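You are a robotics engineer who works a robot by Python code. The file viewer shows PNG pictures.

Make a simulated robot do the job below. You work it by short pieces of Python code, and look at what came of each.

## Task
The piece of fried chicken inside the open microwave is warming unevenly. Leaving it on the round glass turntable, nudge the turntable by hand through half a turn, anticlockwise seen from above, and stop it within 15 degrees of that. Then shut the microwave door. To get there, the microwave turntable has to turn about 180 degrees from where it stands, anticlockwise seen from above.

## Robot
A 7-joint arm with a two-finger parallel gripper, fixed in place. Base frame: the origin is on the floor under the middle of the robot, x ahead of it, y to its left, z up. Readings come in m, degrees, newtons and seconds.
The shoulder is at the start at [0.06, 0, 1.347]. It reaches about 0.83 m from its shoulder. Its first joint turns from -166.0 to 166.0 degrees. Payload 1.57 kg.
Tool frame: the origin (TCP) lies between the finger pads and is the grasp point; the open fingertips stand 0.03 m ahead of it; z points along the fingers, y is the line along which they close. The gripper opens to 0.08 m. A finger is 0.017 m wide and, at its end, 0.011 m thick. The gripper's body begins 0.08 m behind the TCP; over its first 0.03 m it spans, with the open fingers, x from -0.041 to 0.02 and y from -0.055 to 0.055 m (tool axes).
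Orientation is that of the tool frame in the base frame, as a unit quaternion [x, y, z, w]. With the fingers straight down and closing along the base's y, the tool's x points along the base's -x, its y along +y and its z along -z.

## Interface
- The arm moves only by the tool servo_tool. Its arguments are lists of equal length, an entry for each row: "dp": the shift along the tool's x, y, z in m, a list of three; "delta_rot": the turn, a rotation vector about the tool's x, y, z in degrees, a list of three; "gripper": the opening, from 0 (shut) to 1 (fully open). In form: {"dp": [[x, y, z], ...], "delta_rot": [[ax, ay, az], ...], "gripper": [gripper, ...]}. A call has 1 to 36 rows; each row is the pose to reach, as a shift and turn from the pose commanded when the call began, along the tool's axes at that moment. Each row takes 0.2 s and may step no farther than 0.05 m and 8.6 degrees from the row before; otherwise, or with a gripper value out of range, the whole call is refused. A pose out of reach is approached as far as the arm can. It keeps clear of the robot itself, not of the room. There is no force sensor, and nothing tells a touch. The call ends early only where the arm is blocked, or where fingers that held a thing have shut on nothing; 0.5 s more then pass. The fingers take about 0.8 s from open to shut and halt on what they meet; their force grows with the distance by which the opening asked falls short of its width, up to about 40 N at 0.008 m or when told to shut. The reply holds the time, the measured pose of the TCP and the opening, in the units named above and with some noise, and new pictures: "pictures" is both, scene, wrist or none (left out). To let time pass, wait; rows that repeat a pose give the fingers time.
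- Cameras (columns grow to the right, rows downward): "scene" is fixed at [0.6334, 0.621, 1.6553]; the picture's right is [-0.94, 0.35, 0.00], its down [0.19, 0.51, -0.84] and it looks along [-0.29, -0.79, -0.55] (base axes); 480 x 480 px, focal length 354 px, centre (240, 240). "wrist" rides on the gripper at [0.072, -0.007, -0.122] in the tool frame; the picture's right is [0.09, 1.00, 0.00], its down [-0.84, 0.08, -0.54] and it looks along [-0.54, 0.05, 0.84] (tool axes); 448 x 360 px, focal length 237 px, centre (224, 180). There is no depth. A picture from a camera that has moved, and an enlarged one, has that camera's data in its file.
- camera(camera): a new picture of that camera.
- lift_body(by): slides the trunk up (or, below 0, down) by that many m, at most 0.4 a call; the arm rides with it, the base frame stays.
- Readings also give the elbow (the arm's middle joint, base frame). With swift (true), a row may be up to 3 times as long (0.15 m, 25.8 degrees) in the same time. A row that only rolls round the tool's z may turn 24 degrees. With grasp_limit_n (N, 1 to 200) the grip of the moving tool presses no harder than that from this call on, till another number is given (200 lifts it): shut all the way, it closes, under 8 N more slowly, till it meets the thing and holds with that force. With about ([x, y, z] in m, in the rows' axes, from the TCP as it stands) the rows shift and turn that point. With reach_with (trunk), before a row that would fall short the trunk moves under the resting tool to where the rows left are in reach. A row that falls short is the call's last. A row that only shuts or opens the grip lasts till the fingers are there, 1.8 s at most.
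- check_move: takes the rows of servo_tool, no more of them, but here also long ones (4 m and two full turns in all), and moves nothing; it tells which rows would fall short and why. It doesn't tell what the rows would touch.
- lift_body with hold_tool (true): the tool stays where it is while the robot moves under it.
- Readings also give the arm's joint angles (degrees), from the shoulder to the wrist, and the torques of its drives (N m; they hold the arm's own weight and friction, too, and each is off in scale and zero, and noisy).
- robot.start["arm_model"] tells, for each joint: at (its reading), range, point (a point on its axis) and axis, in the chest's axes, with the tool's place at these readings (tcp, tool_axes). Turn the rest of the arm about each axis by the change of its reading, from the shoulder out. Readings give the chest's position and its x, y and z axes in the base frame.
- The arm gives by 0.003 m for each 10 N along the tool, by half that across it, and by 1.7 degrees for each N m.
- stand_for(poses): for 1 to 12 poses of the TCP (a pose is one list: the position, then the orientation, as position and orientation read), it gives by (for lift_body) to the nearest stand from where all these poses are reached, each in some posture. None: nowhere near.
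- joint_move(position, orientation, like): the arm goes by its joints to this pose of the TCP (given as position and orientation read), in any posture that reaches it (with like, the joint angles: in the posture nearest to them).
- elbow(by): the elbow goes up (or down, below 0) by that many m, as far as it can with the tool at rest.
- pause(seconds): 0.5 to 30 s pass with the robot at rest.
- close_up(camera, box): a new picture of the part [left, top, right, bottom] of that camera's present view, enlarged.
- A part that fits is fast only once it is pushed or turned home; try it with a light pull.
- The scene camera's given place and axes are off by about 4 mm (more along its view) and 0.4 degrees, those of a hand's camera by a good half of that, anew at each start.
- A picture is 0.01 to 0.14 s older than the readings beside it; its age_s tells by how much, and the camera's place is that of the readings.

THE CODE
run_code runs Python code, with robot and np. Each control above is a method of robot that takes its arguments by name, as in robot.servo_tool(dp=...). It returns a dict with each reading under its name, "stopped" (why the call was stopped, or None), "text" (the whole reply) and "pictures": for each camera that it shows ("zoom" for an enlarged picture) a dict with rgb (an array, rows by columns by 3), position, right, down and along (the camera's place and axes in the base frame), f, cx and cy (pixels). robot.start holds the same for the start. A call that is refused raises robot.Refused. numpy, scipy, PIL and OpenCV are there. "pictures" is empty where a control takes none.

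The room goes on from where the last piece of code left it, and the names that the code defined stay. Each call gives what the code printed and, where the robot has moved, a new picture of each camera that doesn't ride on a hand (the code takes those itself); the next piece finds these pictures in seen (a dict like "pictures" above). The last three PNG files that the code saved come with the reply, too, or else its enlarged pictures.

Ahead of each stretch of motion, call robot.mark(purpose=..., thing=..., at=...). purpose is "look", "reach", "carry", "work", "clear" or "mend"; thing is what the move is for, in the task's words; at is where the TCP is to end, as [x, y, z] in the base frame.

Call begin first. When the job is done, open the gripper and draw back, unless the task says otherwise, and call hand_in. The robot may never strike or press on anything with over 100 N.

Request:
begin()

```text
The code runs in /workdir/runs/start0.
clock: 0.0
position: [0.2733, -0.4141, 1.2083]
orientation: [0.0, 1.0, 0.0, 0.0]
opening: 0.0797
joint angles: [102.3, 80.5, -64.1, 88.2, 78.6, -115.2, -18.8]
joint torques: [0.53, 10.33, 5.14, 1.74, -0.06, -0.19, 0.02]
elbow: [0.0248, -0.2963, 1.3111]
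trunk travel left (down, up): [-0.722, 0.268]
chest position: [-0.0007, 0.0002, 1.3468]
chest axes: [[1.0, -0.0002, 0.0], [0.0002, 1.0, 0.0], [0.0, 0.0, 1.0]]
at 0 s; pictures: scene
```

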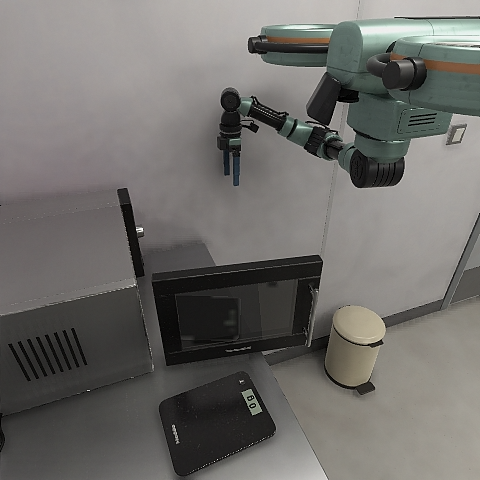

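```python
import numpy as np
from PIL import Image
print({k:(v if k not in('pictures',) else None) for k,v in robot.start.items()})
r=robot.camera(camera='wrist')
w=r['pictures']['wrist']
print({k:v for k,v in w.items() if k!='rgb'})
Image.fromarray(w['rgb']).resize((896,720),Image.LANCZOS).save('w0.png')
s=robot.start['pictures']['scene']
print({k:v for k,v in s.items() if k!='rgb'})
Image.fromarray(s['rgb']).resize((960,960),Image.LANCZOS).save('s0.png')
```

```text
{'stopped': None, 'text': 'clock: 0.0\nposition: [0.2733, -0.4141, 1.2083]\norientation: [0.0, 1.0, 0.0, 0.0]\nopening: 0.0797\njoint angles: [102.3, 80.5, -64.1, 88.2, 78.6, -115.2, -18.8]\njoint torques: [0.53, 10.33, 5.14, 1.74, -0.06, -0.19, 0.02]\nelbow: [0.0248, -0.2963, 1.3111]\ntrunk travel left (down, up): [-0.722, 0.268]\nchest position: [-0.0007, 0.0002, 1.3468]\nchest axes: [[1.0, -0.0002, 0.0], [0.0002, 1.0, 0.0], [0.0, 0.0, 1.0]]', 'clock': 0.0, 'position': [0.2733, -0.4141, 1.2083], 'orientation': [0.0, 1.0, 0.0, 0.0], 'opening': 0.0797, 'joint angles': [102.3, 80.5, -64.1, 88.2, 78.6, -115.2, -18.8], 'joint torques': [0.53, 10.33, 5.14, 1.74, -0.06, -0.19, 0.02], 'elbow': [0.0248, -0.2963, 1.3111], 'trunk travel left (down, up)': [-0.722, 0.268], 'chest position': [-0.0007, 0.0002, 1.3468], 'chest axes': [[1.0, -0.0002, 0.0], [0.0002, 1.0, 0.0], [0.0, 0.0, 1.0]], 'pictures': None, 'arm_model': {'at': [102.28, 80.5, -64.13, 88.2, 78.63, -115.17, -18.81], 'range': [[-164.0, 164.0], [-66.0, 124.0], [-147.0, 147.0], [2.0, 147.0], [-164.0, 164.0], [-115.0, 115.0], [-172.0, 172.0]], 'point': [[0.06, 0.0, 0.09], [0.06, 0.0, 0.0], [0.0411, -0.0867, -0.0149], [0.0232, -0.297, -0.0365], [0.0983, -0.3539, -0.0011], [0.2731, -0.4134, 0.0856], [0.2731, -0.4134, 0.0156]], 'axis': [[0.0, 0.0, -1.0], [-0.9771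, 0.2127, 0.0], [-0.2098, -0.9637, -0.165], [-0.4579, -0.0523, 0.8875], [0.8569, -0.2918, 0.4249], [-0.3224, -0.9466, 0.0001], [-0.0004, 0.0001, -1.0]], 'slides': [False, False, False, False, False, False, False], 'tcp': [0.273, -0.4134, -0.1394], 'tool_axes': [[-1.0, 0.0, 0.0004], [0.0, 1.0, 0.0001], [-0.0004, 0.0001, -1.0]]}}
{'position': array([ 0.2011, -0.4195,  1.3302]), 'right': array([-0.0929,  0.9957,  0.0012]), 'down': array([0.8374, 0.0775, 0.5411]), 'along': array([ 0.5386,  0.0513, -0.841 ]), 'f': 237.1, 'cx': 224.0, 'cy': 180.0, 'age_s': 0.121}
{'position': array([0.6334, 0.621 , 1.6553]), 'right': array([-0.9374,  0.3484,  0.    ]), 'down': array([ 0.1903,  0.512 , -0.8377]), 'along': array([-0.2918, -0.7852, -0.5462]), 'f': 354.0, 'cx': 240.0, 'cy': 240.0, 'age_s': 0.114}
at 0 s; pictures: w0.png, s0.png
```

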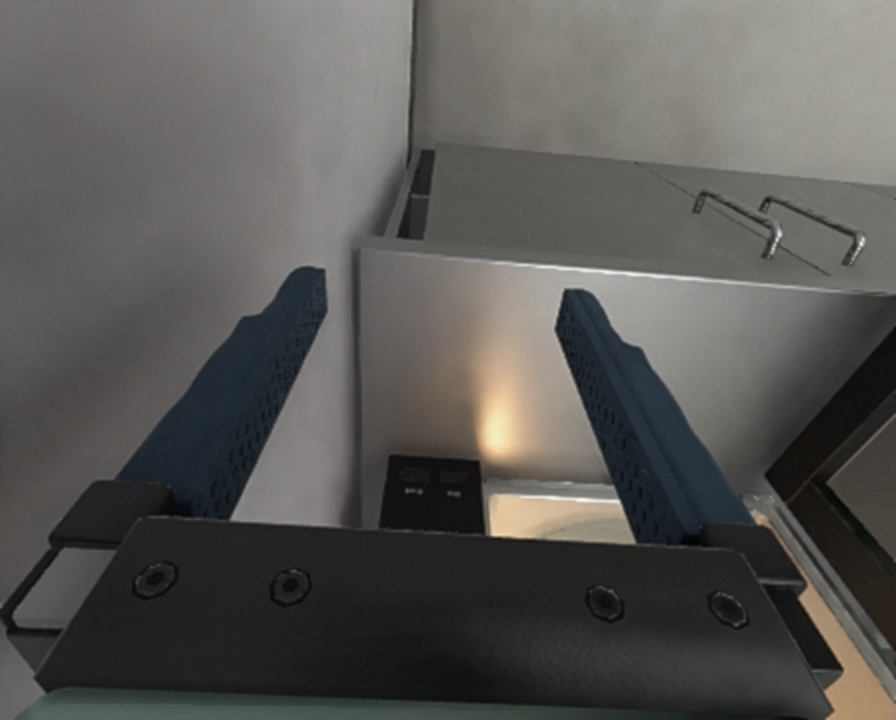

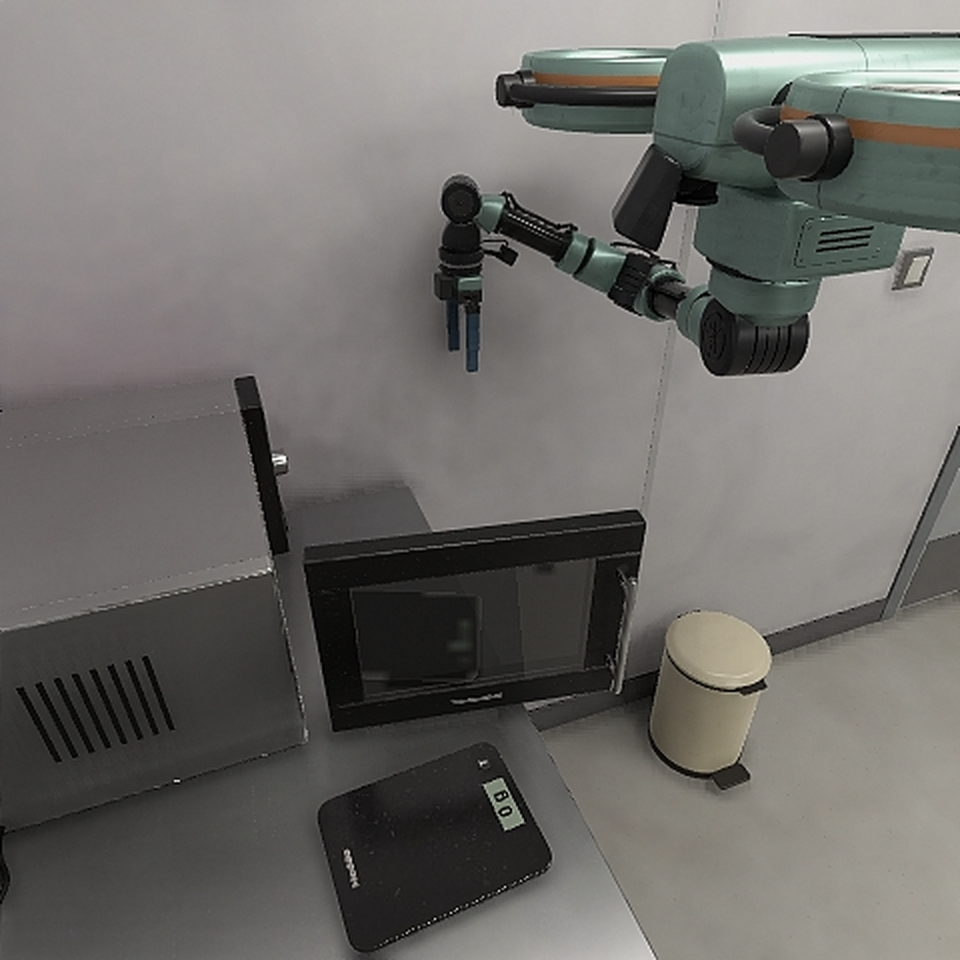

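```python
from scipy.spatial.transform import Rotation as Rot
def ray(c,u,v):
    d=np.array(c['along'])+np.array(c['right'])*(u-c['cx'])/c['f']+np.array(c['down'])*(v-c['cy'])/c['f']
    return np.array(c['position']),d/np.linalg.norm(d)
def tri(*obs):
    A=np.zeros((3,3));b=np.zeros(3)
    rs=[ray(*o) for o in obs]
    for p,d in rs:
        M=np.eye(3)-np.outer(d,d);A+=M;b+=M@p
    x=np.linalg.solve(A,b)
    return x.round(4),[round(float(np.linalg.norm(np.cross(x-p,d))),4) for p,d in rs]
def onz(c,u,v,z):
    p,d=ray(c,u,v);return (p+d*(z-p[2])/d[2]).round(4)
def onax(c,u,v,i,val):
    p,d=ray(c,u,v);return (p+d*(val-p[i])/d[i]).round(4)
def proj(c,P):
    d=np.array(P)-np.array(c['position'])
    z=d@c['along'];return np.array([c['cx']+c['f']*(d@c['right'])/z,c['cy']+c['f']*(d@c['down'])/z]).T
w0=w;s0=s
print('counter corner',tri((w0,180,123.5),(s0,205,243.5)))
print('door hinge bottom?',tri((w0,766/2,475/2),(s0,333/2,725/2)))
z1=robot.close_up(camera='scene',box=[90,170,210,290])['pictures']['zoom']
z2=robot.close_up(camera='scene',box=[130,230,340,440])['pictures']['zoom']
z3=robot.close_up(camera='wrist',box=[170,130,448,360])['pictures']['zoom']
print({k:(v if k!='rgb' else v.shape) for k,v in z1.items()})
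for n,z in (('z1',z1),('z2',z2),('z3',z3)):
    print(z['rgb'].shape); Image.fromarray(z['rgb']).save(n+'.png')
```

```text
counter corner (array([ 0.3623, -0.4885,  0.8983]), [0.0027, 0.0027])
door hinge bottom? (array([0.6043, 0.0165, 0.9111]), [0.0014, 0.0014])
{'position': array([0.6334, 0.621 , 1.6553]), 'right': array([-0.9374,  0.3484,  0.    ]), 'down': array([ 0.1903,  0.512 , -0.8377]), 'along': array([-0.2918, -0.7852, -0.5462]), 'f': 1416.1, 'cx': 600.0, 'cy': 280.0, 'age_s': 0.114, 'rgb': (480, 480, 3)}
(480, 480, 3)
(480, 480, 3)
(360, 448, 3)
at 0 s; pictures: z1.png, z2.png, z3.png
```

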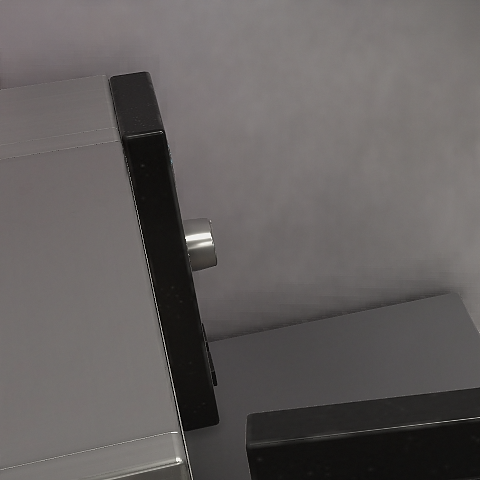

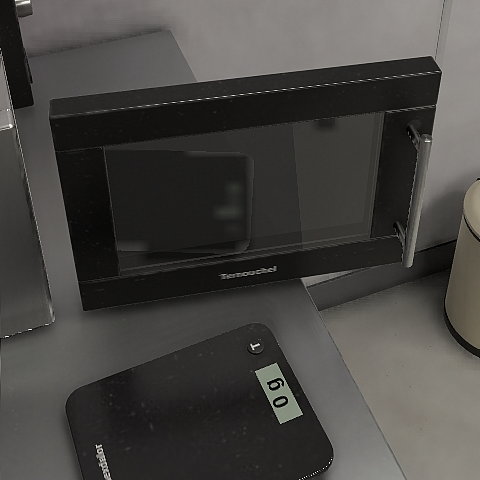

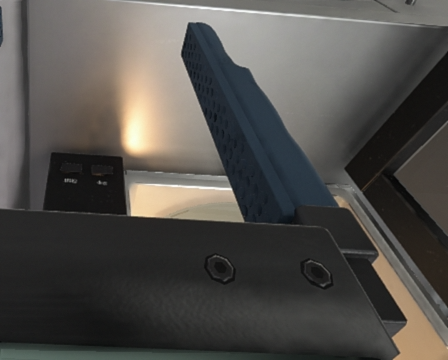

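```python
for n,(u,v) in dict(ctr_corner=(180,123.5),ctr_r=(447,147),panelL=(194,228),panelR=(240,230.5),cavL=(246,248),cavR=(307,251),frameR=(385,248),door_bot=(383,237),door_bot2=(447,166)).items():
    print(n,onz(w0,u,v,0.90),onz(w0,u,v,0.91),onz(w0,u,v,0.94))
print()
for n,(u,v) in dict(doorbotH=(333,730),doorbotF=(615,688),bodybot=(307,742),bodybot2=(5,832),ctr=(657,958),ctr2=(525,705),scale1=(320,803),scale2=(490,742),scale3=(553,865),scale4=(360,952)).items():
    print(n,onz(s0,u/2,v/2,0.90),onz(s0,u/2,v/2,0.912))
for z in (1.15,1.17,1.19,1.21):
    print(z,[onz(s0,u/2,v/2,z) for u,v in ((305,562),(305,548),(646,522),(640,510),(272,562),(235,379),(254,377))])
```

```text
ctr_corner [ 0.3591 -0.4869  0.9   ] [ 0.3554 -0.4853  0.91  ] [ 0.3444 -0.4806  0.94  ]
ctr_r [0.3584 0.0398 0.9   ] [0.3548 0.0291 0.91  ] [ 0.3438 -0.0029  0.94  ]
panelL [ 0.6244 -0.4542  0.9   ] [ 0.6146 -0.4534  0.91  ] [ 0.585 -0.451  0.94 ]
panelR [ 0.6224 -0.3395  0.9   ] [ 0.6126 -0.3413  0.91  ] [ 0.5832 -0.3469  0.94  ]
cavL [ 0.6843 -0.3154  0.9   ] [ 0.673  -0.3178  0.91  ] [ 0.6394 -0.3251  0.94  ]
cavR [ 0.6809 -0.1513  0.9   ] [ 0.6698 -0.1575  0.91  ] [ 0.6363 -0.1762  0.94  ]
frameR [0.6506 0.0513 0.9   ] [0.6401 0.0404 0.91  ] [0.6088 0.0075 0.94  ]
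door_bot [0.6116 0.0274 0.9   ] [0.6021 0.017  0.91  ] [ 0.5734 -0.0142  0.94  ]
door_bot2 [0.3994 0.0657 0.9   ] [0.3947 0.0544 0.91  ] [0.3809 0.0206 0.94  ]

doorbotH [0.6065 0.0139 0.9   ] [0.6069 0.0236 0.912 ]
doorbotF [0.2381 0.0792 0.9   ] [0.2444 0.0878 0.912 ]
bodybot [0.6402 0.0204 0.9   ] [0.6401 0.0299 0.912 ]
bodybot2 [0.9721 0.0213 0.9   ] [0.9667 0.0308 0.912 ]
ctr [0.3632 0.3816 0.9   ] [0.3675 0.3854 0.912 ]
ctr2 [0.3629 0.0629 0.9   ] [0.3672 0.0717 0.912 ]
scale1 [0.639  0.1082 0.9   ] [0.6389 0.1163 0.912 ]
scale2 [0.4264 0.0998 0.9   ] [0.4297 0.1081 0.912 ]
scale3 [0.4185 0.266  0.9   ] [0.4219 0.2716 0.912 ]
scale4 [0.6293 0.2771 0.9   ] [0.6293 0.2826 0.912 ]
1.15 [array([ 0.6035, -0.0169,  1.15  ]), array([ 0.5997, -0.0419,  1.15  ]), array([0.2092, 0.0502, 1.15  ]), array([0.2029, 0.0262, 1.15  ]), array([ 0.6378, -0.0297,  1.15  ]), array([ 0.6398, -0.5381,  1.15  ]), array([ 0.6093, -0.5352,  1.15  ])]
1.17 [array([0.6047, 0.0083, 1.17  ]), array([ 0.601 , -0.0157,  1.17  ]), array([0.226 , 0.0728, 1.17  ]), array([0.2199, 0.0497, 1.17  ]), array([ 0.6377, -0.0039,  1.17  ]), array([ 0.6396, -0.4922,  1.17  ]), array([ 0.6102, -0.4894,  1.17  ])]
1.19 [array([0.6059, 0.0336, 1.19  ]), array([0.6023, 0.0106, 1.19  ]), array([0.2427, 0.0954, 1.19  ]), array([0.237 , 0.0733, 1.19  ]), array([0.6375, 0.0218, 1.19  ]), array([ 0.6393, -0.4464,  1.19  ]), array([ 0.6112, -0.4436,  1.19  ])]
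1.21 [array([0.6071, 0.0588, 1.21  ]), array([0.6037, 0.0368, 1.21  ]), array([0.2595, 0.118 , 1.21  ]), array([0.254 , 0.0968, 1.21  ]), array([0.6373, 0.0476, 1.21  ]), array([ 0.6391, -0.4005,  1.21  ]), array([ 0.6121, -0.3979,  1.21  ])]
at 0 s; pictures: none, as the robot has not moved
```

```python
print('wall',onz(w0,207,25,0),onz(w0,206,70,0))
AM=robot.start['arm_model']
def fk(q,chest=(0,0,1.3468),pts=False):
    T=np.eye(4);P=[]
    for i in range(7):
        a=np.array(AM['axis'][i]);a=a/np.linalg.norm(a);p=np.array(AM['point'][i])
        P.append((T@np.r_[p,1])[:3]+chest)
        Rm=Rot.from_rotvec(a*np.radians(q[i]-AM['at'][i])).as_matrix()
        Ti=np.eye(4);Ti[:3,:3]=Rm;Ti[:3,3]=p-Rm@p
        T=T@Ti
    pos=(T@np.r_[AM['tcp'],1])[:3]+chest
    Rm=T[:3,:3]@np.array(AM['tool_axes']).T
    return (pos,Rm,np.array(P)) if pts else (pos,Rm)
def ori(pitch,yaw=0,roll=0):
    # fingers forward, pitched down; roll 0 = camera on top
    B=np.array([[0,0,1],[0,-1,0],[1,0,0]],float).T
    return Rot.from_euler('z',yaw,degrees=True)*Rot.from_euler('y',pitch,degrees=True)*Rot.from_matrix(B)*Rot.from_euler('z',roll,degrees=True)
print(ori(90,0,180).as_quat(),ori(0).as_matrix())
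from scipy.optimize import least_squares
lo=np.array(AM['range'])[:,0];hi=np.array(AM['range'])[:,1]
def ik(p,R,q0,chest=(0,0,1.3468)):
    q0=np.clip(q0,lo+.1,hi-.1)
    def f(q):
        pp,RR=fk(q,chest)
        return np.r_[(pp-p)*1000,(Rot.from_matrix(RR)*R.inv()).as_rotvec()*200,(q-q0)*0.02]
    s=least_squares(f,q0,bounds=(lo,hi));return s.x,np.abs(s.fun[:6]).max()
cmd={'p':np.array(robot.start['position']),'R':Rot.from_quat(robot.start['orientation']),'g':1.0}
def rows(path):
    Ri=cmd['R'].inv()
    return dict(dp=[Ri.apply(np.array(p)-cmd['p']).round(5).tolist() for p,R,g in path],
      delta_rot=[(Ri*R).as_rotvec(degrees=True).round(3).tolist() for p,R,g in path],gripper=[float(g) for p,R,g in path])
P1=np.array([0.50,-0.17,1.09])
for sg in (1,-1):
    q=np.array(AM['at']);path=[]
    N=26
    for i in range(1,N+1):
        t=i/N
        p=cmd['p']+(P1-cmd['p'])*np.array([t,1-(1-t)**2,t]);R=ori(90+(10-90)*t,0,sg*180*(1-t))
        path.append((p,R,1))
        q,e=ik(p,R,q)
        if i%4==2: print(sg,i,q.round(0),round(e,1),fk(q,pts=True)[2][[3,5]].round(2).tolist())
    print(robot.check_move(**rows(path))['text'])
```

```text
wall [ 0.1987 -0.4983  0.    ] [ 0.3925 -0.4929  0.    ]
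[ 6.12323400e-17 -1.00000000e+00  6.79815537e-33 -1.11022302e-16] [[ 0.  0.  1.]
 [ 0. -1.  0.]
 [ 1.  0.  0.]]
1 2 [ 105.   76.  -63.   98.   80. -112.  -26.] 0.0 [[0.01, -0.29, 1.29], [0.27, -0.38, 1.42]]
1 6 [ 109.   68.  -65.  115.   79. -103.  -43.] 0.0 [[-0.0, -0.28, 1.24], [0.25, -0.31, 1.39]]
1 10 [113.  60. -71. 127.  72. -91. -65.] 0.0 [[-0.02, -0.25, 1.2], [0.25, -0.26, 1.36]]
1 14 [118.  53. -82. 134.  61. -77. -90.] 0.0 [[-0.03, -0.23, 1.17], [0.24, -0.22, 1.31]]
1 18 [ 123.   51.  -97.  136.   48.  -58. -115.] 0.0 [[-0.04, -0.21, 1.15], [0.25, -0.19, 1.25]]
1 22 [ 123.   51. -110.  131.   33.  -36. -136.] 0.0 [[-0.04, -0.2, 1.15], [0.26, -0.18, 1.19]]
1 26 [ 121.   46. -116.  120.   13.  -16. -152.] 0.0 [[-0.02, -0.19, 1.13], [0.28, -0.17, 1.13]]
every row is in reach
-1 2 [ 104.   75.  -62.   98.   79. -113.    2.] 0.0 [[0.01, -0.29, 1.28], [0.27, -0.38, 1.42]]
-1 6 [ 106.   63.  -60.  115.   75. -108.   39.] 0.0 [[0.01, -0.27, 1.22], [0.25, -0.31, 1.39]]
-1 10 [ 107.   49.  -62.  127.   65. -102.   69.] 0.0 [[0.02, -0.23, 1.16], [0.25, -0.26, 1.36]]
-1 14 [108.  32. -66. 134.  52. -96.  91.] 0.0 [[0.03, -0.17, 1.1], [0.24, -0.22, 1.31]]
-1 18 [113.   9. -70. 136.  40. -88. 102.] 0.0 [[0.06, -0.06, 1.05], [0.25, -0.19, 1.25]]
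-1 22 [114. -15. -65. 131.  38. -79. 105.] 0.0 [[0.11, 0.05, 1.05], [0.26, -0.18, 1.19]]
-1 26 [119. -26. -64. 120.  48. -70. 112.] 0.0 [[0.14, 0.09, 1.07], [0.28, -0.17, 1.13]]
every row is in reach
at 0 s; pictures: scene
```

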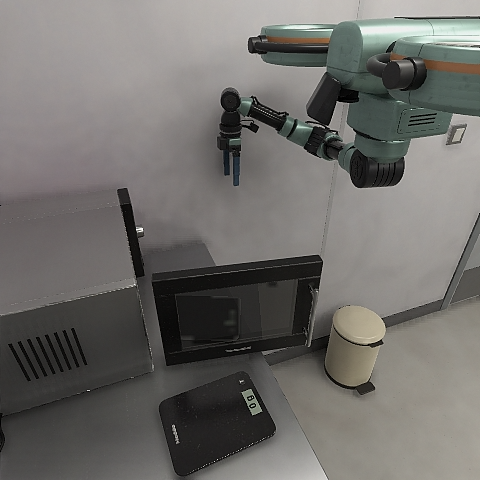

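```python
for sg in (1,-1):
    path=[]
    N=8
    for i in range(1,N+1):
        t=i/N
        p=cmd['p']+(P1-cmd['p'])*np.array([t,1-(1-t)**2,t]);R=ori(90+(10-90)*t,0,sg*180*(1-t))
        path.append((p,R,1))
    for a in range(110,255,20):
        R=ori(32,0)
        tip=np.array([0.79+0.11*np.cos(np.radians(a)),-0.16+0.11*np.sin(np.radians(a)),0.96])
        path.append((tip-R.apply([0,0,.03]),R,0))
    q=np.array(AM['at'])
    for i,(p,R,g) in enumerate(path):
        q,e=ik(p,R,q)
        if i>=7: print(sg,i,q.round(0),round(e,1),fk(q,pts=True)[2][[3,5]].round(2).tolist())
    print(robot.check_move(**rows(path))['text'])
```

```text
1 7 [ 120.   47. -116.  120.   10.  -16. -148.] 0.0 [[-0.02, -0.19, 1.13], [0.28, -0.17, 1.13]]
1 8 [  43.   56.  -88.   64.   13.  -29. -126.] 0.0 [[0.26, -0.15, 1.18], [0.54, -0.06, 1.1]]
1 9 [  53.   54.  -92.   74.   12.  -31. -128.] 0.0 [[0.23, -0.18, 1.17], [0.5, -0.08, 1.1]]
1 10 [  62.   54.  -96.   80.   13.  -30. -129.] 0.0 [[0.2, -0.2, 1.17], [0.48, -0.11, 1.1]]
1 11 [  67.   57.  -99.   80.   17.  -26. -131.] 0.0 [[0.19, -0.22, 1.18], [0.47, -0.14, 1.1]]
1 12 [  68.   61. -102.   76.   23.  -20. -132.] 0.0 [[0.19, -0.23, 1.2], [0.47, -0.18, 1.1]]
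1 13 [  64.   67. -107.   67.   31.  -12. -132.] 0.0 [[0.21, -0.23, 1.22], [0.48, -0.22, 1.1]]
1 14 [  55.   74. -118.   52.   39.   -1. -125.] 0.0 [[0.25, -0.22, 1.25], [0.5, -0.24, 1.1]]
1 15 [  38.   74. -136.   24.   36.   16.  -97.] 0.0 [[0.29, -0.16, 1.24], [0.54, -0.26, 1.1]]
every row is in reach
-1 7 [115. -23. -62. 120.  49. -67. 114.] 0.0 [[0.13, 0.08, 1.07], [0.28, -0.17, 1.13]]
-1 8 [150. -55. -94.  64.  -3. -39. 112.] 0.0 [[0.29, 0.1, 1.17], [0.54, -0.06, 1.1]]
-1 9 [146. -51. -92.  74.   1. -46. 111.] 0.0 [[0.27, 0.11, 1.16], [0.5, -0.08, 1.1]]
-1 10 [146. -49. -91.  80.   5. -52. 109.] 0.0 [[0.26, 0.1, 1.15], [0.48, -0.1, 1.1]]
-1 11 [151. -47. -91.  80.   7. -56. 107.] 0.0 [[0.27, 0.08, 1.14], [0.47, -0.14, 1.1]]
-1 12 [159. -48. -94.  76.   8. -58. 104.] 0.0 [[0.28, 0.05, 1.15], [0.47, -0.18, 1.1]]
-1 13 [164. -54. -90.  71.   4. -56.  97.] 7.2 [[0.3, 0.04, 1.17], [0.47, -0.2, 1.1]]
-1 14 [164. -55. -90.  70.   2. -49.  98.] 24.6 [[0.3, 0.04, 1.17], [0.48, -0.19, 1.1]]
-1 15 [164. -57. -90.  67.   0. -42.  99.] 41.6 [[0.31, 0.04, 1.18], [0.5, -0.18, 1.1]]
every row is in reach
at 0 s; pictures: scene
```

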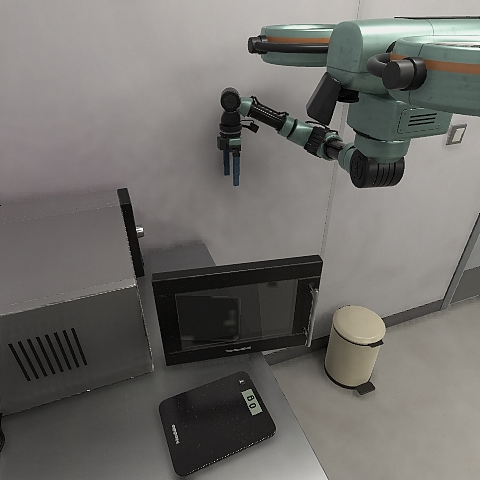

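```python
log=[]
def run(path,pictures='wrist',**kw):
    r=robot.servo_tool(**rows(path),pictures=pictures,**kw)
    if r['stopped'] is None:
        cmd['p']=np.array(path[-1][0],float);cmd['R']=path[-1][1]
    else:
        cmd['p']=np.array(r['position']);cmd['R']=Rot.from_quat(r['orientation'])
    cmd['g']=path[-1][2]
    print(r['text'])
    print('stopped',r['stopped'],'err',(np.array(r['position'])-path[-1][0]).round(4),(Rot.from_quat(r['orientation'])*path[-1][1].inv()).as_rotvec(degrees=True).round(2))
    log.append(r)
    return r
def ease(t,a=0.18):
    v=1/(1-a)
    return v*t*t/(2*a) if t<a else (1-v*(1-t)**2/(2*a) if t>1-a else v*(t-a/2))
def show(c,n,k=2):
    h,w_=c['rgb'].shape[:2];Image.fromarray(c['rgb']).resize((w_*k,h*k),Image.LANCZOS).save(n+'.png')
P1=np.array([0.53,-0.165,1.08]);N=30;path=[]
for i in range(1,N+1):
    t=ease(i/N)
    path.append((cmd['p']+(P1-cmd['p'])*np.array([t,1-(1-t)**1.5,t]),ori(90+(12-90)*t,0,180*(1-t)),1))
print(robot.check_move(**rows(path))['text'])
robot.mark(purpose='reach',thing='microwave turntable',at=P1.tolist())
r=run(path)
w1=r['pictures']['wrist'];show(w1,'w1')
```

```text
every row is in reach
clock: 6.4
position: [0.5311, -0.1643, 1.0796]
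orientation: [0.778, 0.001, 0.628, -0.001]
opening: 0.0797
joint angles: [109.6, 49.0, -112.2, 115.3, 0.1, -18.9, -134.5]
joint torques: [0.45, 4.34, 5.05, 4.74, -0.19, 0.53, 0.09]
elbow: [0.0123, -0.2145, 1.1407]
joints allow a turn about the tool's z of: [360.0, -140.0]
trunk travel left (down, up): [-0.722, 0.268]
chest position: [-0.0007, 0.0002, 1.3471]
chest axes: [[1.0, 0.0, 0.0], [0.0, 1.0, 0.0], [0.0, 0.0, 1.0]]
stopped None err [ 0.0011  0.0007 -0.0004] [0.02 0.18 0.16]
at 6 s; pictures: scene, w1.png
```

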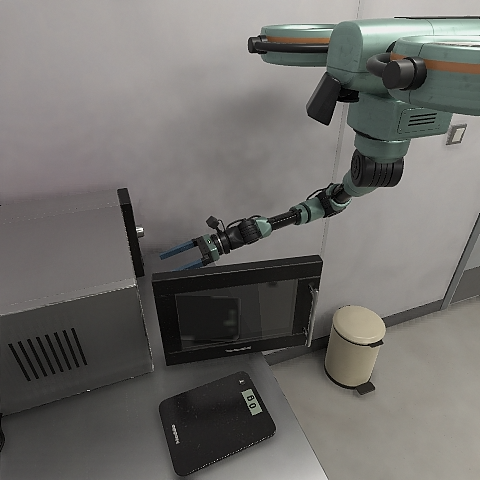

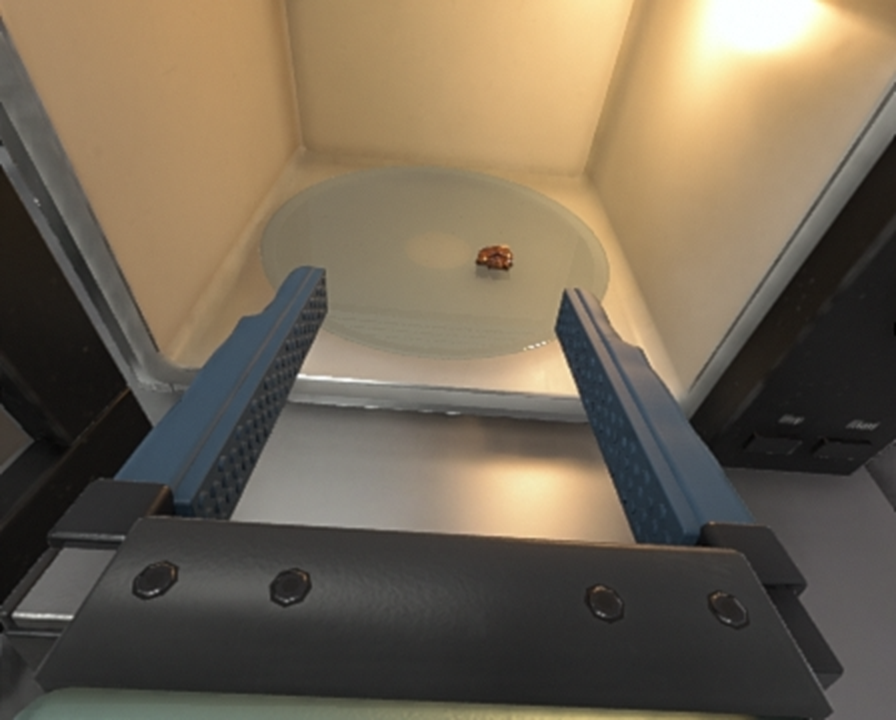

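```python
def zoom(cam,box,n,k=2):
    z=robot.close_up(camera=cam,box=box)['pictures']['zoom'];show(z,n,k);print(n,z['rgb'].shape,z['f'],z['cx'],z['cy']);return z
a1=zoom('wrist',[118,60,318,220],'a1')
a2=zoom('wrist',[195,98,270,158],'a2')
a3=zoom('wrist',[190,140,302,230],'a3')
print({k:v for k,v in w1.items() if k!='rgb'})
```

```text
a1 (360, 448, 3) 531.1 237.4 269.6
a2 (360, 448, 3) 1416.3 173.2 490.6
a3 (360, 448, 3) 948.4 136.0 160.0
{'position': array([ 0.4267, -0.1562,  1.1758]), 'right': array([ 0.023 , -0.9958,  0.0888]), 'down': array([-0.7064, -0.0791, -0.7034]), 'along': array([ 0.7075, -0.0465, -0.7052]), 'f': 237.1, 'cx': 224.0, 'cy': 180.0, 'age_s': 0.115}
at 6 s; pictures: a1.png, a2.png, a3.png
```

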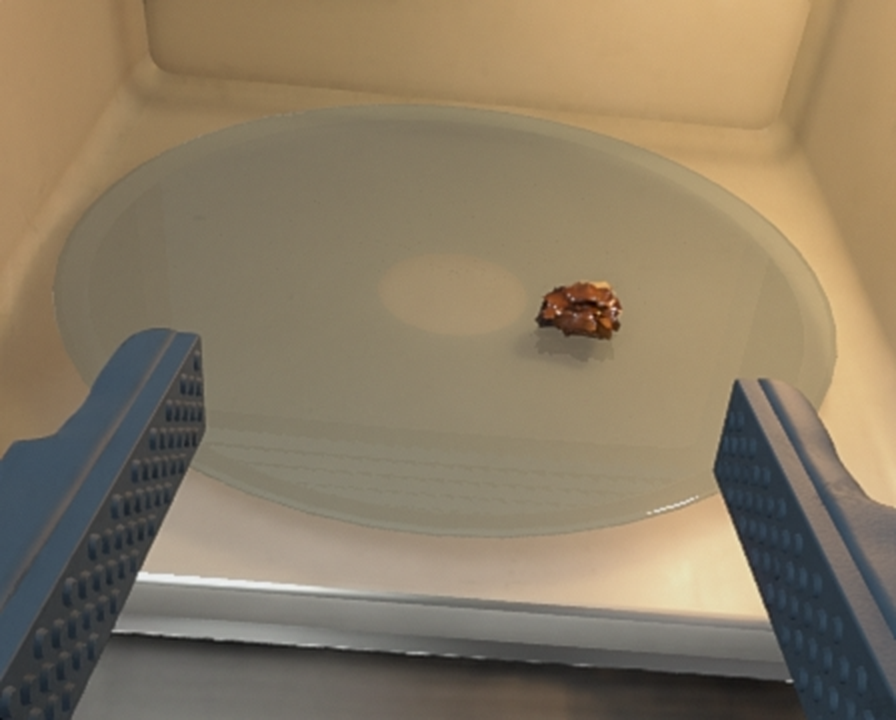

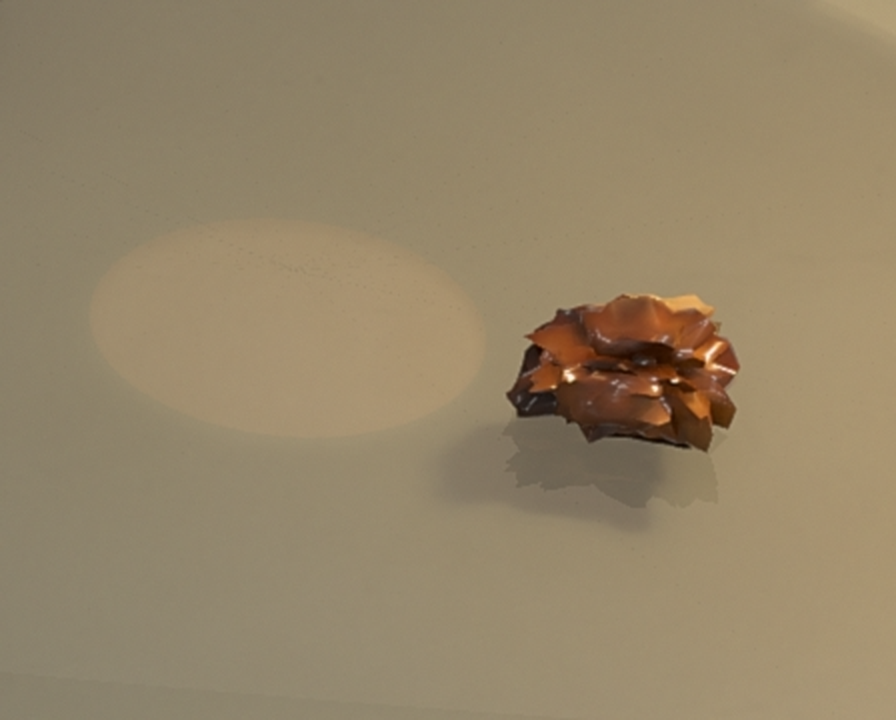

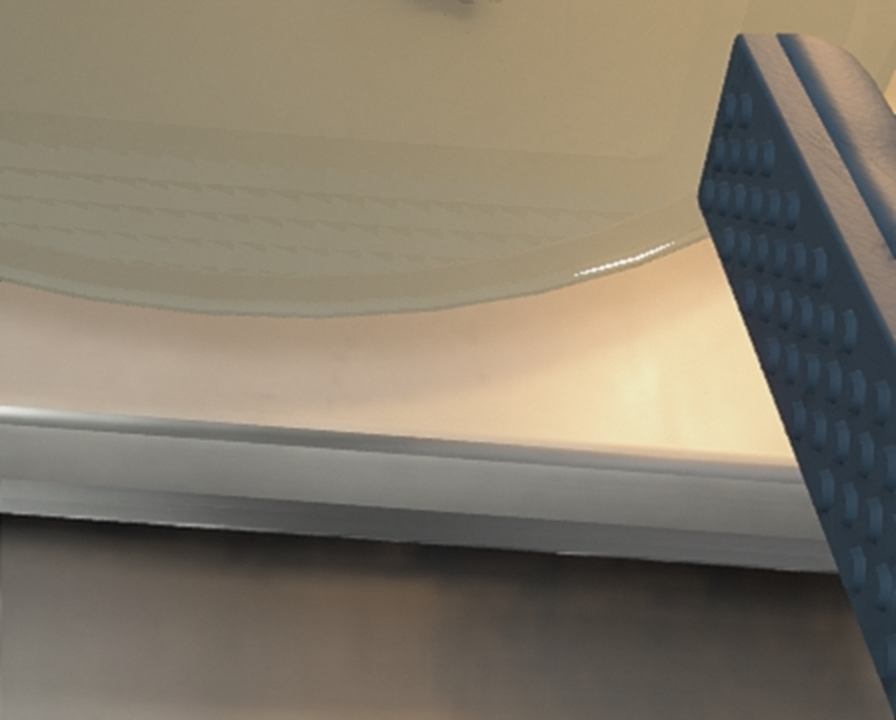

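```python
def fitc(P):
    P=np.array(P)[:,:2];A=np.c_[2*P,np.ones(len(P))];s=np.linalg.lstsq(A,(P**2).sum(1),rcond=None)[0]
    r=np.sqrt(s[2]+s[0]**2+s[1]**2);return s[:2].round(4),round(r,4),(np.linalg.norm(P-s[:2],axis=1)-r).std().round(4)
rim1=[(54,295),(75,228),(130,172),(200,137),(300,112),(400,104),(500,112),(600,135),(700,176),(780,232),(825,295),(837,345),(828,390),(700,501),(600,526),(480,536),(400,531),(300,512),(200,474),(80,372)]
hub1=[(89,315),(130,255),(200,225),(270,218),(360,230),(440,270),(485,340),(450,400),(380,430),(310,437),(220,425),(130,380)]
from PIL import ImageDraw
k=4
im=Image.fromarray(z3['rgb']).resize((448*k,360*k),Image.LANCZOS);im0=im.copy();d=ImageDraw.Draw(im)
for z,col in ((0.93,'red'),(0.94,'green'),(0.95,'blue'),(0.96,'black')):
    c,rr,e=fitc([onz(a1,u/2,v/2,z) for u,v in rim1])
    print(z,c,rr,e,'hub',fitc([onz(a2,u/2,v/2,z) for u,v in hub1]),'chick',onz(a2,622/2,405/2,z))
    for a in np.radians(np.arange(120,260,3)):
        u,v=proj(z3,[c[0]+rr*np.cos(a),c[1]+rr*np.sin(a),z])*k;d.ellipse([u-1,v-1,u+1,v+1],fill=col)
bx=(100*k,150*k,300*k,240*k)
o=Image.new('RGB',(800,720));o.paste(im.crop(bx),(0,0));o.paste(im0.crop(bx),(0,360));o.save('o.png')
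for v in (418,432,450,505,540): print(v,onax(a3,200,v/2,0,0.639))
print('panel BR',tri((w0,194,228),(w1,856/2,474/2)))
print('hinge bot',tri((w0,766/2,475/2),(w1,128/2,389/2)))
print('start lbl',tri((z3,70.5,181),(w1,862/2,425/2)),tri((z3,102,183),(w1,791/2,419/2)))
for u,v in ((160,355),(20,30),(690,390),(880,100)): print(onax(w1,u/2,v/2,0,0.64))
```

```text
0.93 [ 0.8409 -0.16  ] 0.1668 0.0005 hub (array([ 0.8209, -0.1599]), np.float64(0.0316), np.float64(0.0003)) chick [ 0.8057 -0.2127  0.93  ]
0.94 [ 0.824  -0.1598] 0.16 0.0005 hub (array([ 0.8048, -0.1597]), np.float64(0.0303), np.float64(0.0003)) chick [ 0.7903 -0.2104  0.94  ]
0.95 [ 0.8072 -0.1597] 0.1532 0.0005 hub (array([ 0.7888, -0.1595]), np.float64(0.029), np.float64(0.0002)) chick [ 0.7749 -0.2081  0.95  ]
0.96 [ 0.7903 -0.1595] 0.1464 0.0005 hub (array([ 0.7728, -0.1594]), np.float64(0.0278), np.float64(0.0003)) chick [ 0.7595 -0.2058  0.96  ]
418 [ 0.639  -0.1934  0.9436]
432 [ 0.639  -0.1939  0.9401]
450 [ 0.639  -0.1945  0.9356]
505 [ 0.639  -0.1965  0.9212]
540 [ 0.639  -0.1978  0.9115]
panel BR (array([ 0.6058, -0.4527,  0.9192]), [0.0002, 0.0002])
hinge bot (array([0.7296, 0.1436, 0.7879]), [0.0079, 0.0079])
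start lbl (array([ 0.6057, -0.4192,  0.9703]), [0.0, 0.0]) (array([ 0.6057, -0.3748,  0.9705]), [0.0002, 0.0002])
[0.64   0.0139 0.9471]
[0.64   0.008  1.1222]
[ 0.64   -0.3332  0.9531]
[ 0.64   -0.3302  1.1302]
at 6 s; pictures: o.png
```

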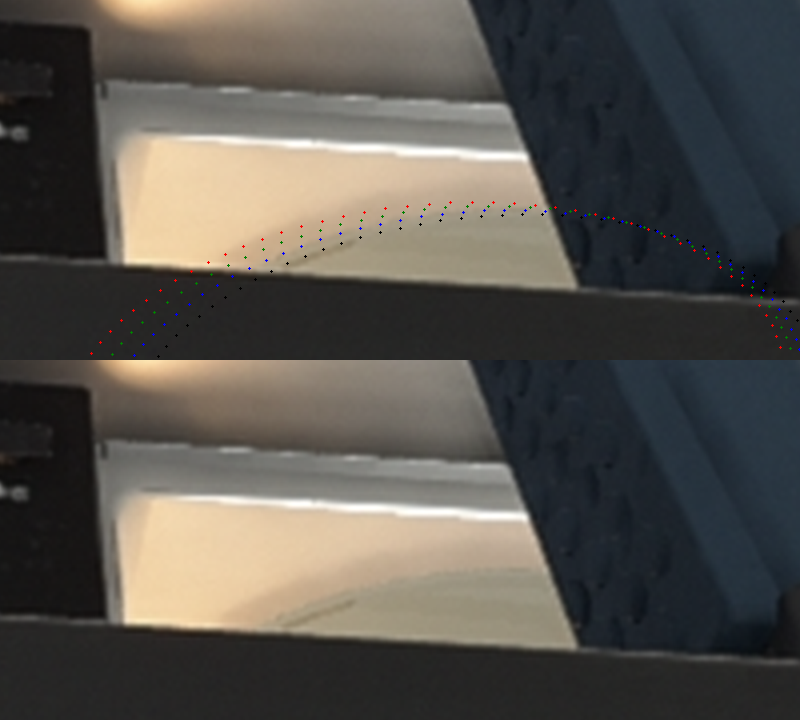

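```python
b1=zoom('scene',[150,190,260,300],'b1')
for u in (200,448,700,800): print(onax(w1,u/2,0,0,0.64))
Rm=Rot.from_quat(log[-1]['orientation']);pm=np.array(log[-1]['position'])
def intool(c,u,v,ax,val,Rm,pm):
    p,d=ray(c,u,v);p=Rm.inv().apply(p-pm);d=Rm.inv().apply(d);return (p+d*(val-p[ax])/d[ax]).round(4)
print([intool(a3,u/2,v/2,1,0.04,Rm,pm) for u,v in ((738,35),(698,197),(896,715),(896,310))])
print([intool(a1,u/2,v/2,1,-0.04,Rm,pm) for u,v in ((200,335),(206,428),(75,715))])
im=Image.open('b1.png');d=ImageDraw.Draw(im)
for x in (0,0.04,0.072,0.10,0.12):
    for z in (0.03,-0.08,-0.122,-0.16,-0.225):
        u,v=proj(b1,pm+Rm.apply([x,-0.007,z]))*2;d.ellipse([u-3,v-3,u+3,v+3],fill='red')
im.save('b1.png')
```

```text
b1 (480, 480, 3) 1544.8 392.7 218.2
[ 0.64   -0.0637  1.1381]
[ 0.64   -0.1539  1.1464]
[ 0.64   -0.2438  1.1547]
[ 0.64  -0.279  1.158]
[array([0.0047, 0.04  , 0.0361]), array([-0.0123,  0.04  ,  0.0363]), array([-0.0124,  0.04  , -0.0325]), array([ 0.0069,  0.04  , -0.0137])]
[array([ 0.0152, -0.04  ,  0.0109]), array([ 0.001 , -0.04  ,  0.0116]), array([ 0.0002, -0.04  , -0.0467])]
at 6 s; pictures: b1.png
```

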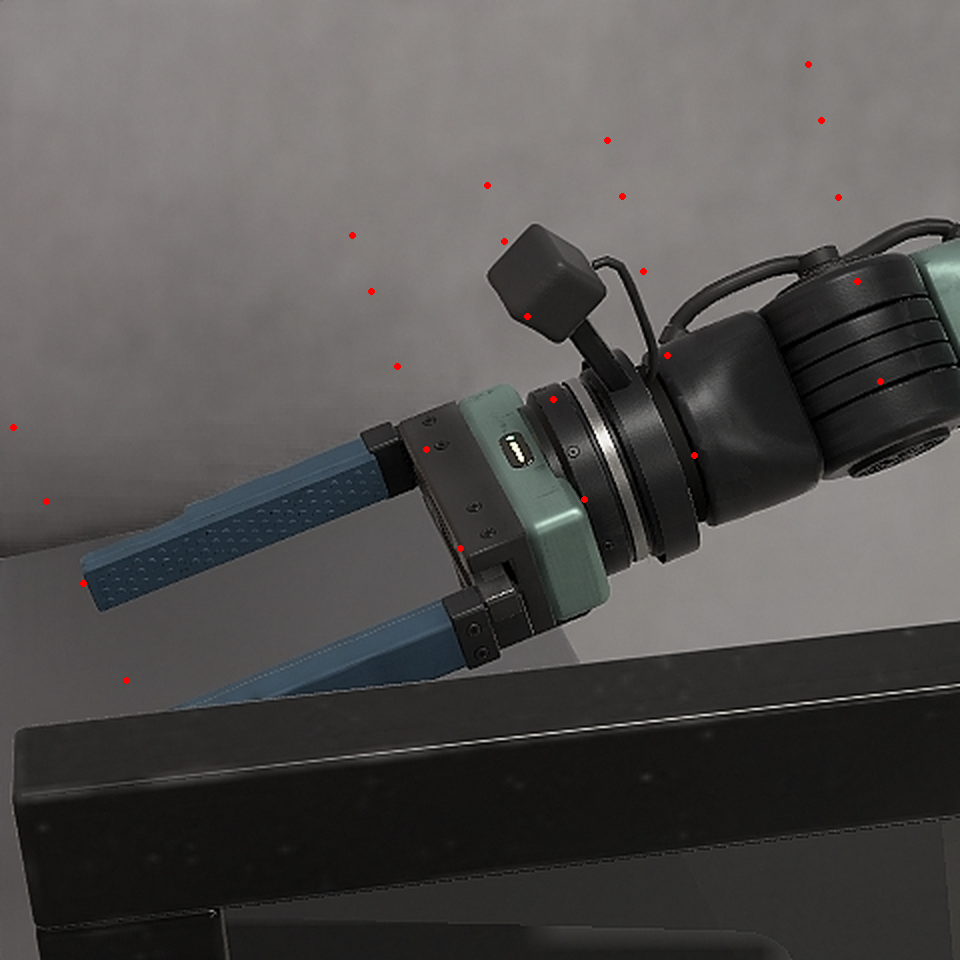

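```python
C=np.array([0.795,-0.158]);TIP=np.array([-0.0085,0,0.03])
def stroke(a,z,rr=0.10,pitch=28):
    yaw=12-(a-90)/180*28
    R=ori(pitch,yaw)
    tip=np.array([C[0]+rr*np.cos(np.radians(a)),C[1]+rr*np.sin(np.radians(a)),z])
    return (tip-R.apply(TIP),R,0)
q=np.array(log[-1]['joint angles']);ok=True
for a in range(90,281,19):
    p,R,g=stroke(a,0.95);q,e=ik(p,R,q,(0,0,1.267));print(a,q.round(0),round(e,2));ok&=(e<1 or a>275)
if ok:
    robot.mark(purpose='reach',thing='microwave turntable',at=[0.53,-0.165,1.0])
    r=robot.lift_body(by=-0.08);print(r['text']);log.append(r)
    cmd['p']=cmd['p']+[0,0,-0.08]
    w2=robot.camera(camera='wrist')['pictures']['wrist'];show(w2,'w2')
    print(proj(w2,[0.777,-0.209,0.955]))
```

```text
90 [  37.   80. -115.   54.   35.   -5. -116.] 0.03
109 [  47.   76. -106.   69.   23.  -17. -114.] 0.01
128 [  54.   73. -104.   79.   17.  -24. -113.] 0.0
147 [  60.   72. -104.   85.   14.  -27. -112.] 0.0
166 [  64.   71. -105.   87.   13.  -28. -112.] 0.0
185 [  66.   72. -105.   85.   14.  -28. -112.] 0.0
204 [  65.   72. -104.   81.   15.  -26. -111.] 0.0
223 [  62.   73. -103.   73.   18.  -24. -111.] 0.0
242 [  55.   74. -103.   61.   21.  -21. -111.] 0.0
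261 [  45.   75. -104.   46.   28.  -18. -113.] 0.01
280 [  26.   72.  -90.   13.   62.  -11. -154.] 1.2
clock: 7.9
position: [0.5309, -0.165, 0.999]
orientation: [0.778, 0.002, 0.628, -0.002]
opening: 0.0797
joint angles: [110.1, 48.0, -111.9, 115.4, 2.6, -19.1, -137.8]
joint torques: [1.02, 4.23, 4.05, 4.49, -0.35, 0.69, 0.04]
elbow: [0.0104, -0.2152, 1.057]
trunk travel left (down, up): [-0.642, 0.348]
chest position: [-0.0003, 0.0017, 1.2663]
chest axes: [[1.0, 0.0, 0.0001], [0.0, 1.0, -0.0001], [-0.0001, 0.0001, 1.0]]
[255.61267699  83.26160938]
at 8 s; pictures: scene, w2.png
```

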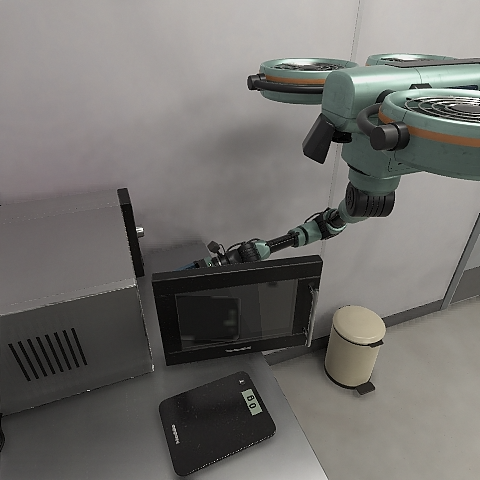

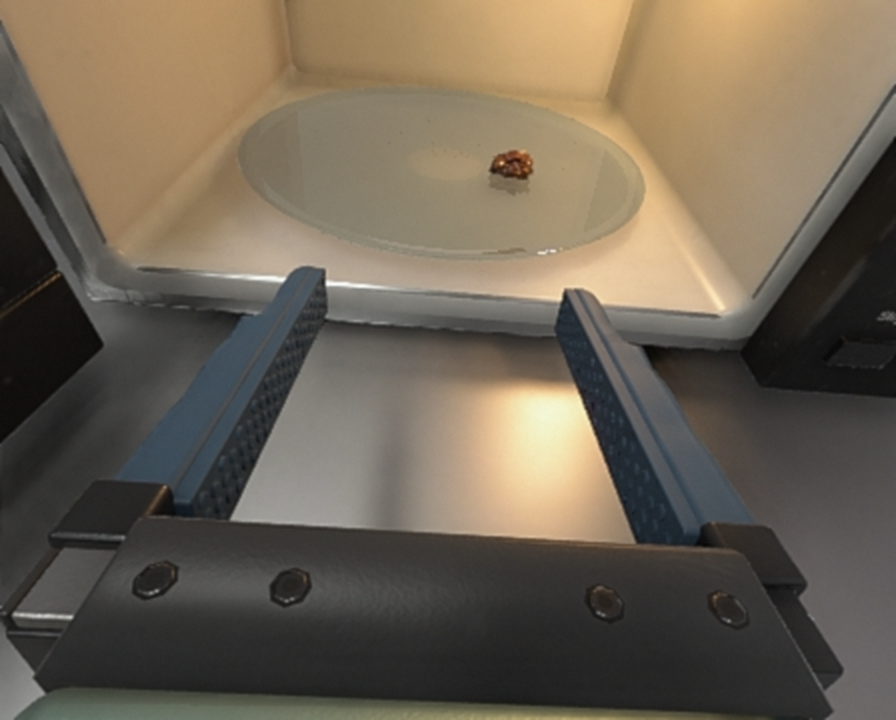

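```python
c1=zoom('wrist',[110,0,334,180],'c1')
c2=zoom('wrist',[199,54,274,114],'c2')
c3=zoom('wrist',[190,90,302,180],'c3')
```

```text
c1 (360, 448, 3) 474.2 228.0 360.0
c2 (360, 448, 3) 1416.3 149.3 753.4
c3 (360, 448, 3) 948.4 136.0 360.0
at 8 s; pictures: c1.png, c2.png, c3.png
```

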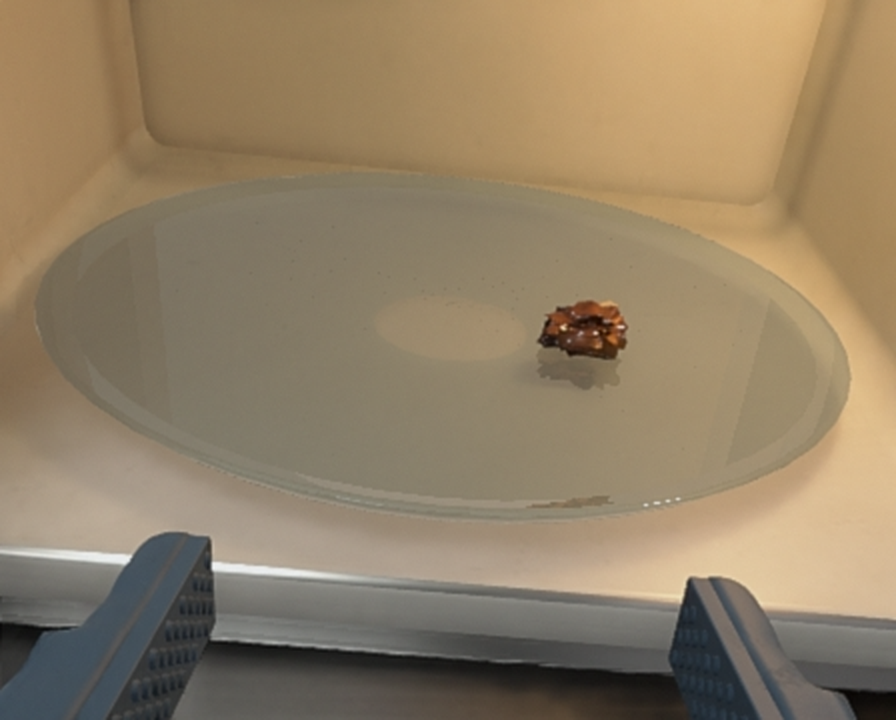

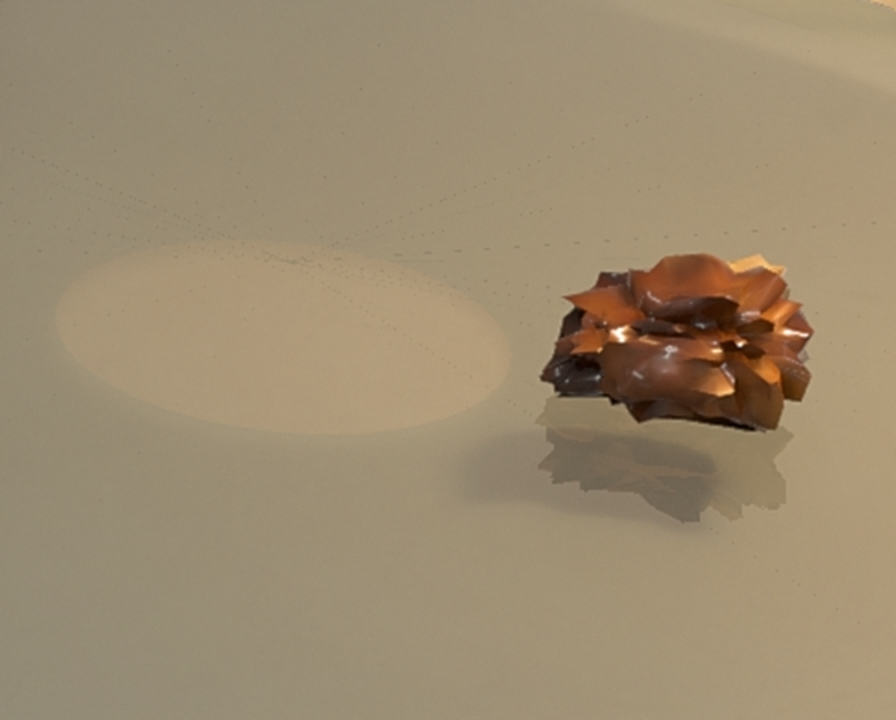

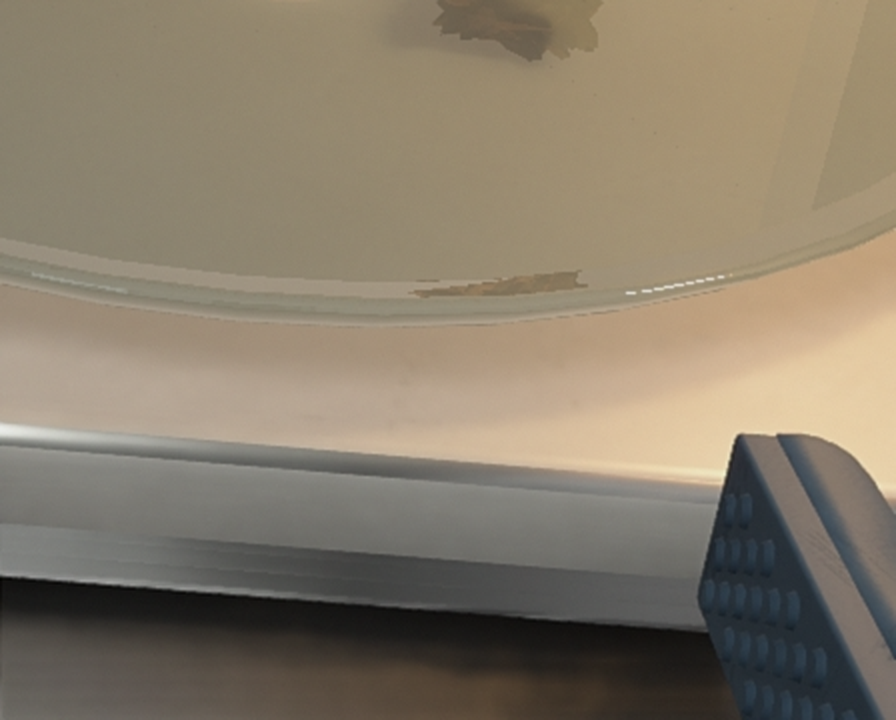

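```python
def T2(a,pa,b,pb): return tri((a,pa[0]/2,pa[1]/2),(b,pb[0]/2,pb[1]/2))
print('centre',T2(a2,(298,269),c2,(298,261)))
print('spike',T2(a2,(525,336),c2,(564,297)))
print('left low',T2(a2,(506,395),c2,(540,378)),'refl',T2(a2,(503,433),c2,(536,420)))
print('right low',T2(a2,(707,451),c2,(776,429)))
print('right2',T2(a2,(728,428),c2,(800,401)),'refl',T2(a2,(727,437),c2,(794,434)))
print('left2',T2(a2,(589,442),c2,(638,422)))
print('refl spike',T2(a2,(506,466),c2,(538,467)))
rim2=[(36,310),(55,258),(130,210),(250,179),(370,171),(500,182),(650,215),(780,277),(835,330),(850,380),(820,440),(700,499),(600,518),(500,521),(400,515),(300,496),(200,464),(100,408),(55,363)]
hub2=[(55,318),(100,265),(220,240),(340,248),(450,285),(511,355),(470,405),(340,435),(220,423),(110,384)]
for z in (0.94,0.945,0.95,0.955,0.96,0.965):
    print(z,fitc([onz(a1,u/2,v/2,z) for u,v in rim1])[:2],fitc([onz(c1,u/2,v/2,z) for u,v in rim2])[:2],fitc([onz(a2,u/2,v/2,z) for u,v in hub1])[:2],fitc([onz(c2,u/2,v/2,z) for u,v in hub2])[:2])
print('door corner',T2(w1,(128,389),w2,(57,270)),T2(w1,(156,432),w2,(104,346)))
```

```text
centre (array([ 0.7989, -0.161 ,  0.9529]), [0.0008, 0.0008])
spike (array([ 0.7695, -0.1928,  0.9632]), [0.0006, 0.0006])
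left low (array([ 0.7702, -0.1915,  0.9529]), [0.0006, 0.0006]) refl (array([ 0.7652, -0.1913,  0.9499]), [0.0006, 0.0006])
right low (array([ 0.7577, -0.219 ,  0.9549]), [0.0006, 0.0006])
right2 (array([ 0.7595, -0.2215,  0.9578]), [0.0005, 0.0005]) refl (array([ 0.7706, -0.2238,  0.9489]), [0.0005, 0.0005])
left2 (array([ 0.76  , -0.2029,  0.9531]), [0.0006, 0.0006])
refl spike (array([ 0.7667, -0.1926,  0.9434]), [0.0006, 0.0006])
0.94 (array([ 0.824 , -0.1598]), np.float64(0.16)) (array([ 0.8386, -0.1616]), np.float64(0.1674)) (array([ 0.8048, -0.1597]), np.float64(0.0303)) (array([ 0.8078, -0.1609]), np.float64(0.0307))
0.945 (array([ 0.8156, -0.1597]), np.float64(0.1566)) (array([ 0.8256, -0.1615]), np.float64(0.162)) (array([ 0.7968, -0.1596]), np.float64(0.0297)) (array([ 0.7958, -0.1608]), np.float64(0.0297))
0.95 (array([ 0.8072, -0.1597]), np.float64(0.1532)) (array([ 0.8125, -0.1613]), np.float64(0.1567)) (array([ 0.7888, -0.1595]), np.float64(0.029)) (array([ 0.7836, -0.1607]), np.float64(0.0288))
0.955 (array([ 0.7987, -0.1596]), np.float64(0.1498)) (array([ 0.7994, -0.1612]), np.float64(0.1514)) (array([ 0.7808, -0.1595]), np.float64(0.0284)) (array([ 0.7716, -0.1606]), np.float64(0.0278))
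0.96 (array([ 0.7903, -0.1595]), np.float64(0.1464)) (array([ 0.7863, -0.1611]), np.float64(0.146)) (array([ 0.7728, -0.1594]), np.float64(0.0278)) (array([ 0.7594, -0.1605]), np.float64(0.0268))
0.965 (array([ 0.7819, -0.1594]), np.float64(0.143)) (array([ 0.7732, -0.161 ]), np.float64(0.1407)) (array([ 0.7648, -0.1593]), np.float64(0.0271)) (array([ 0.7473, -0.1604]), np.float64(0.0258))
door corner (array([0.5971, 0.0059, 0.9641]), [0.0007, 0.0007]) (array([0.6099, 0.0166, 0.9053]), [0.0004, 0.0004])
at 8 s; pictures: none, as the robot has not moved
```

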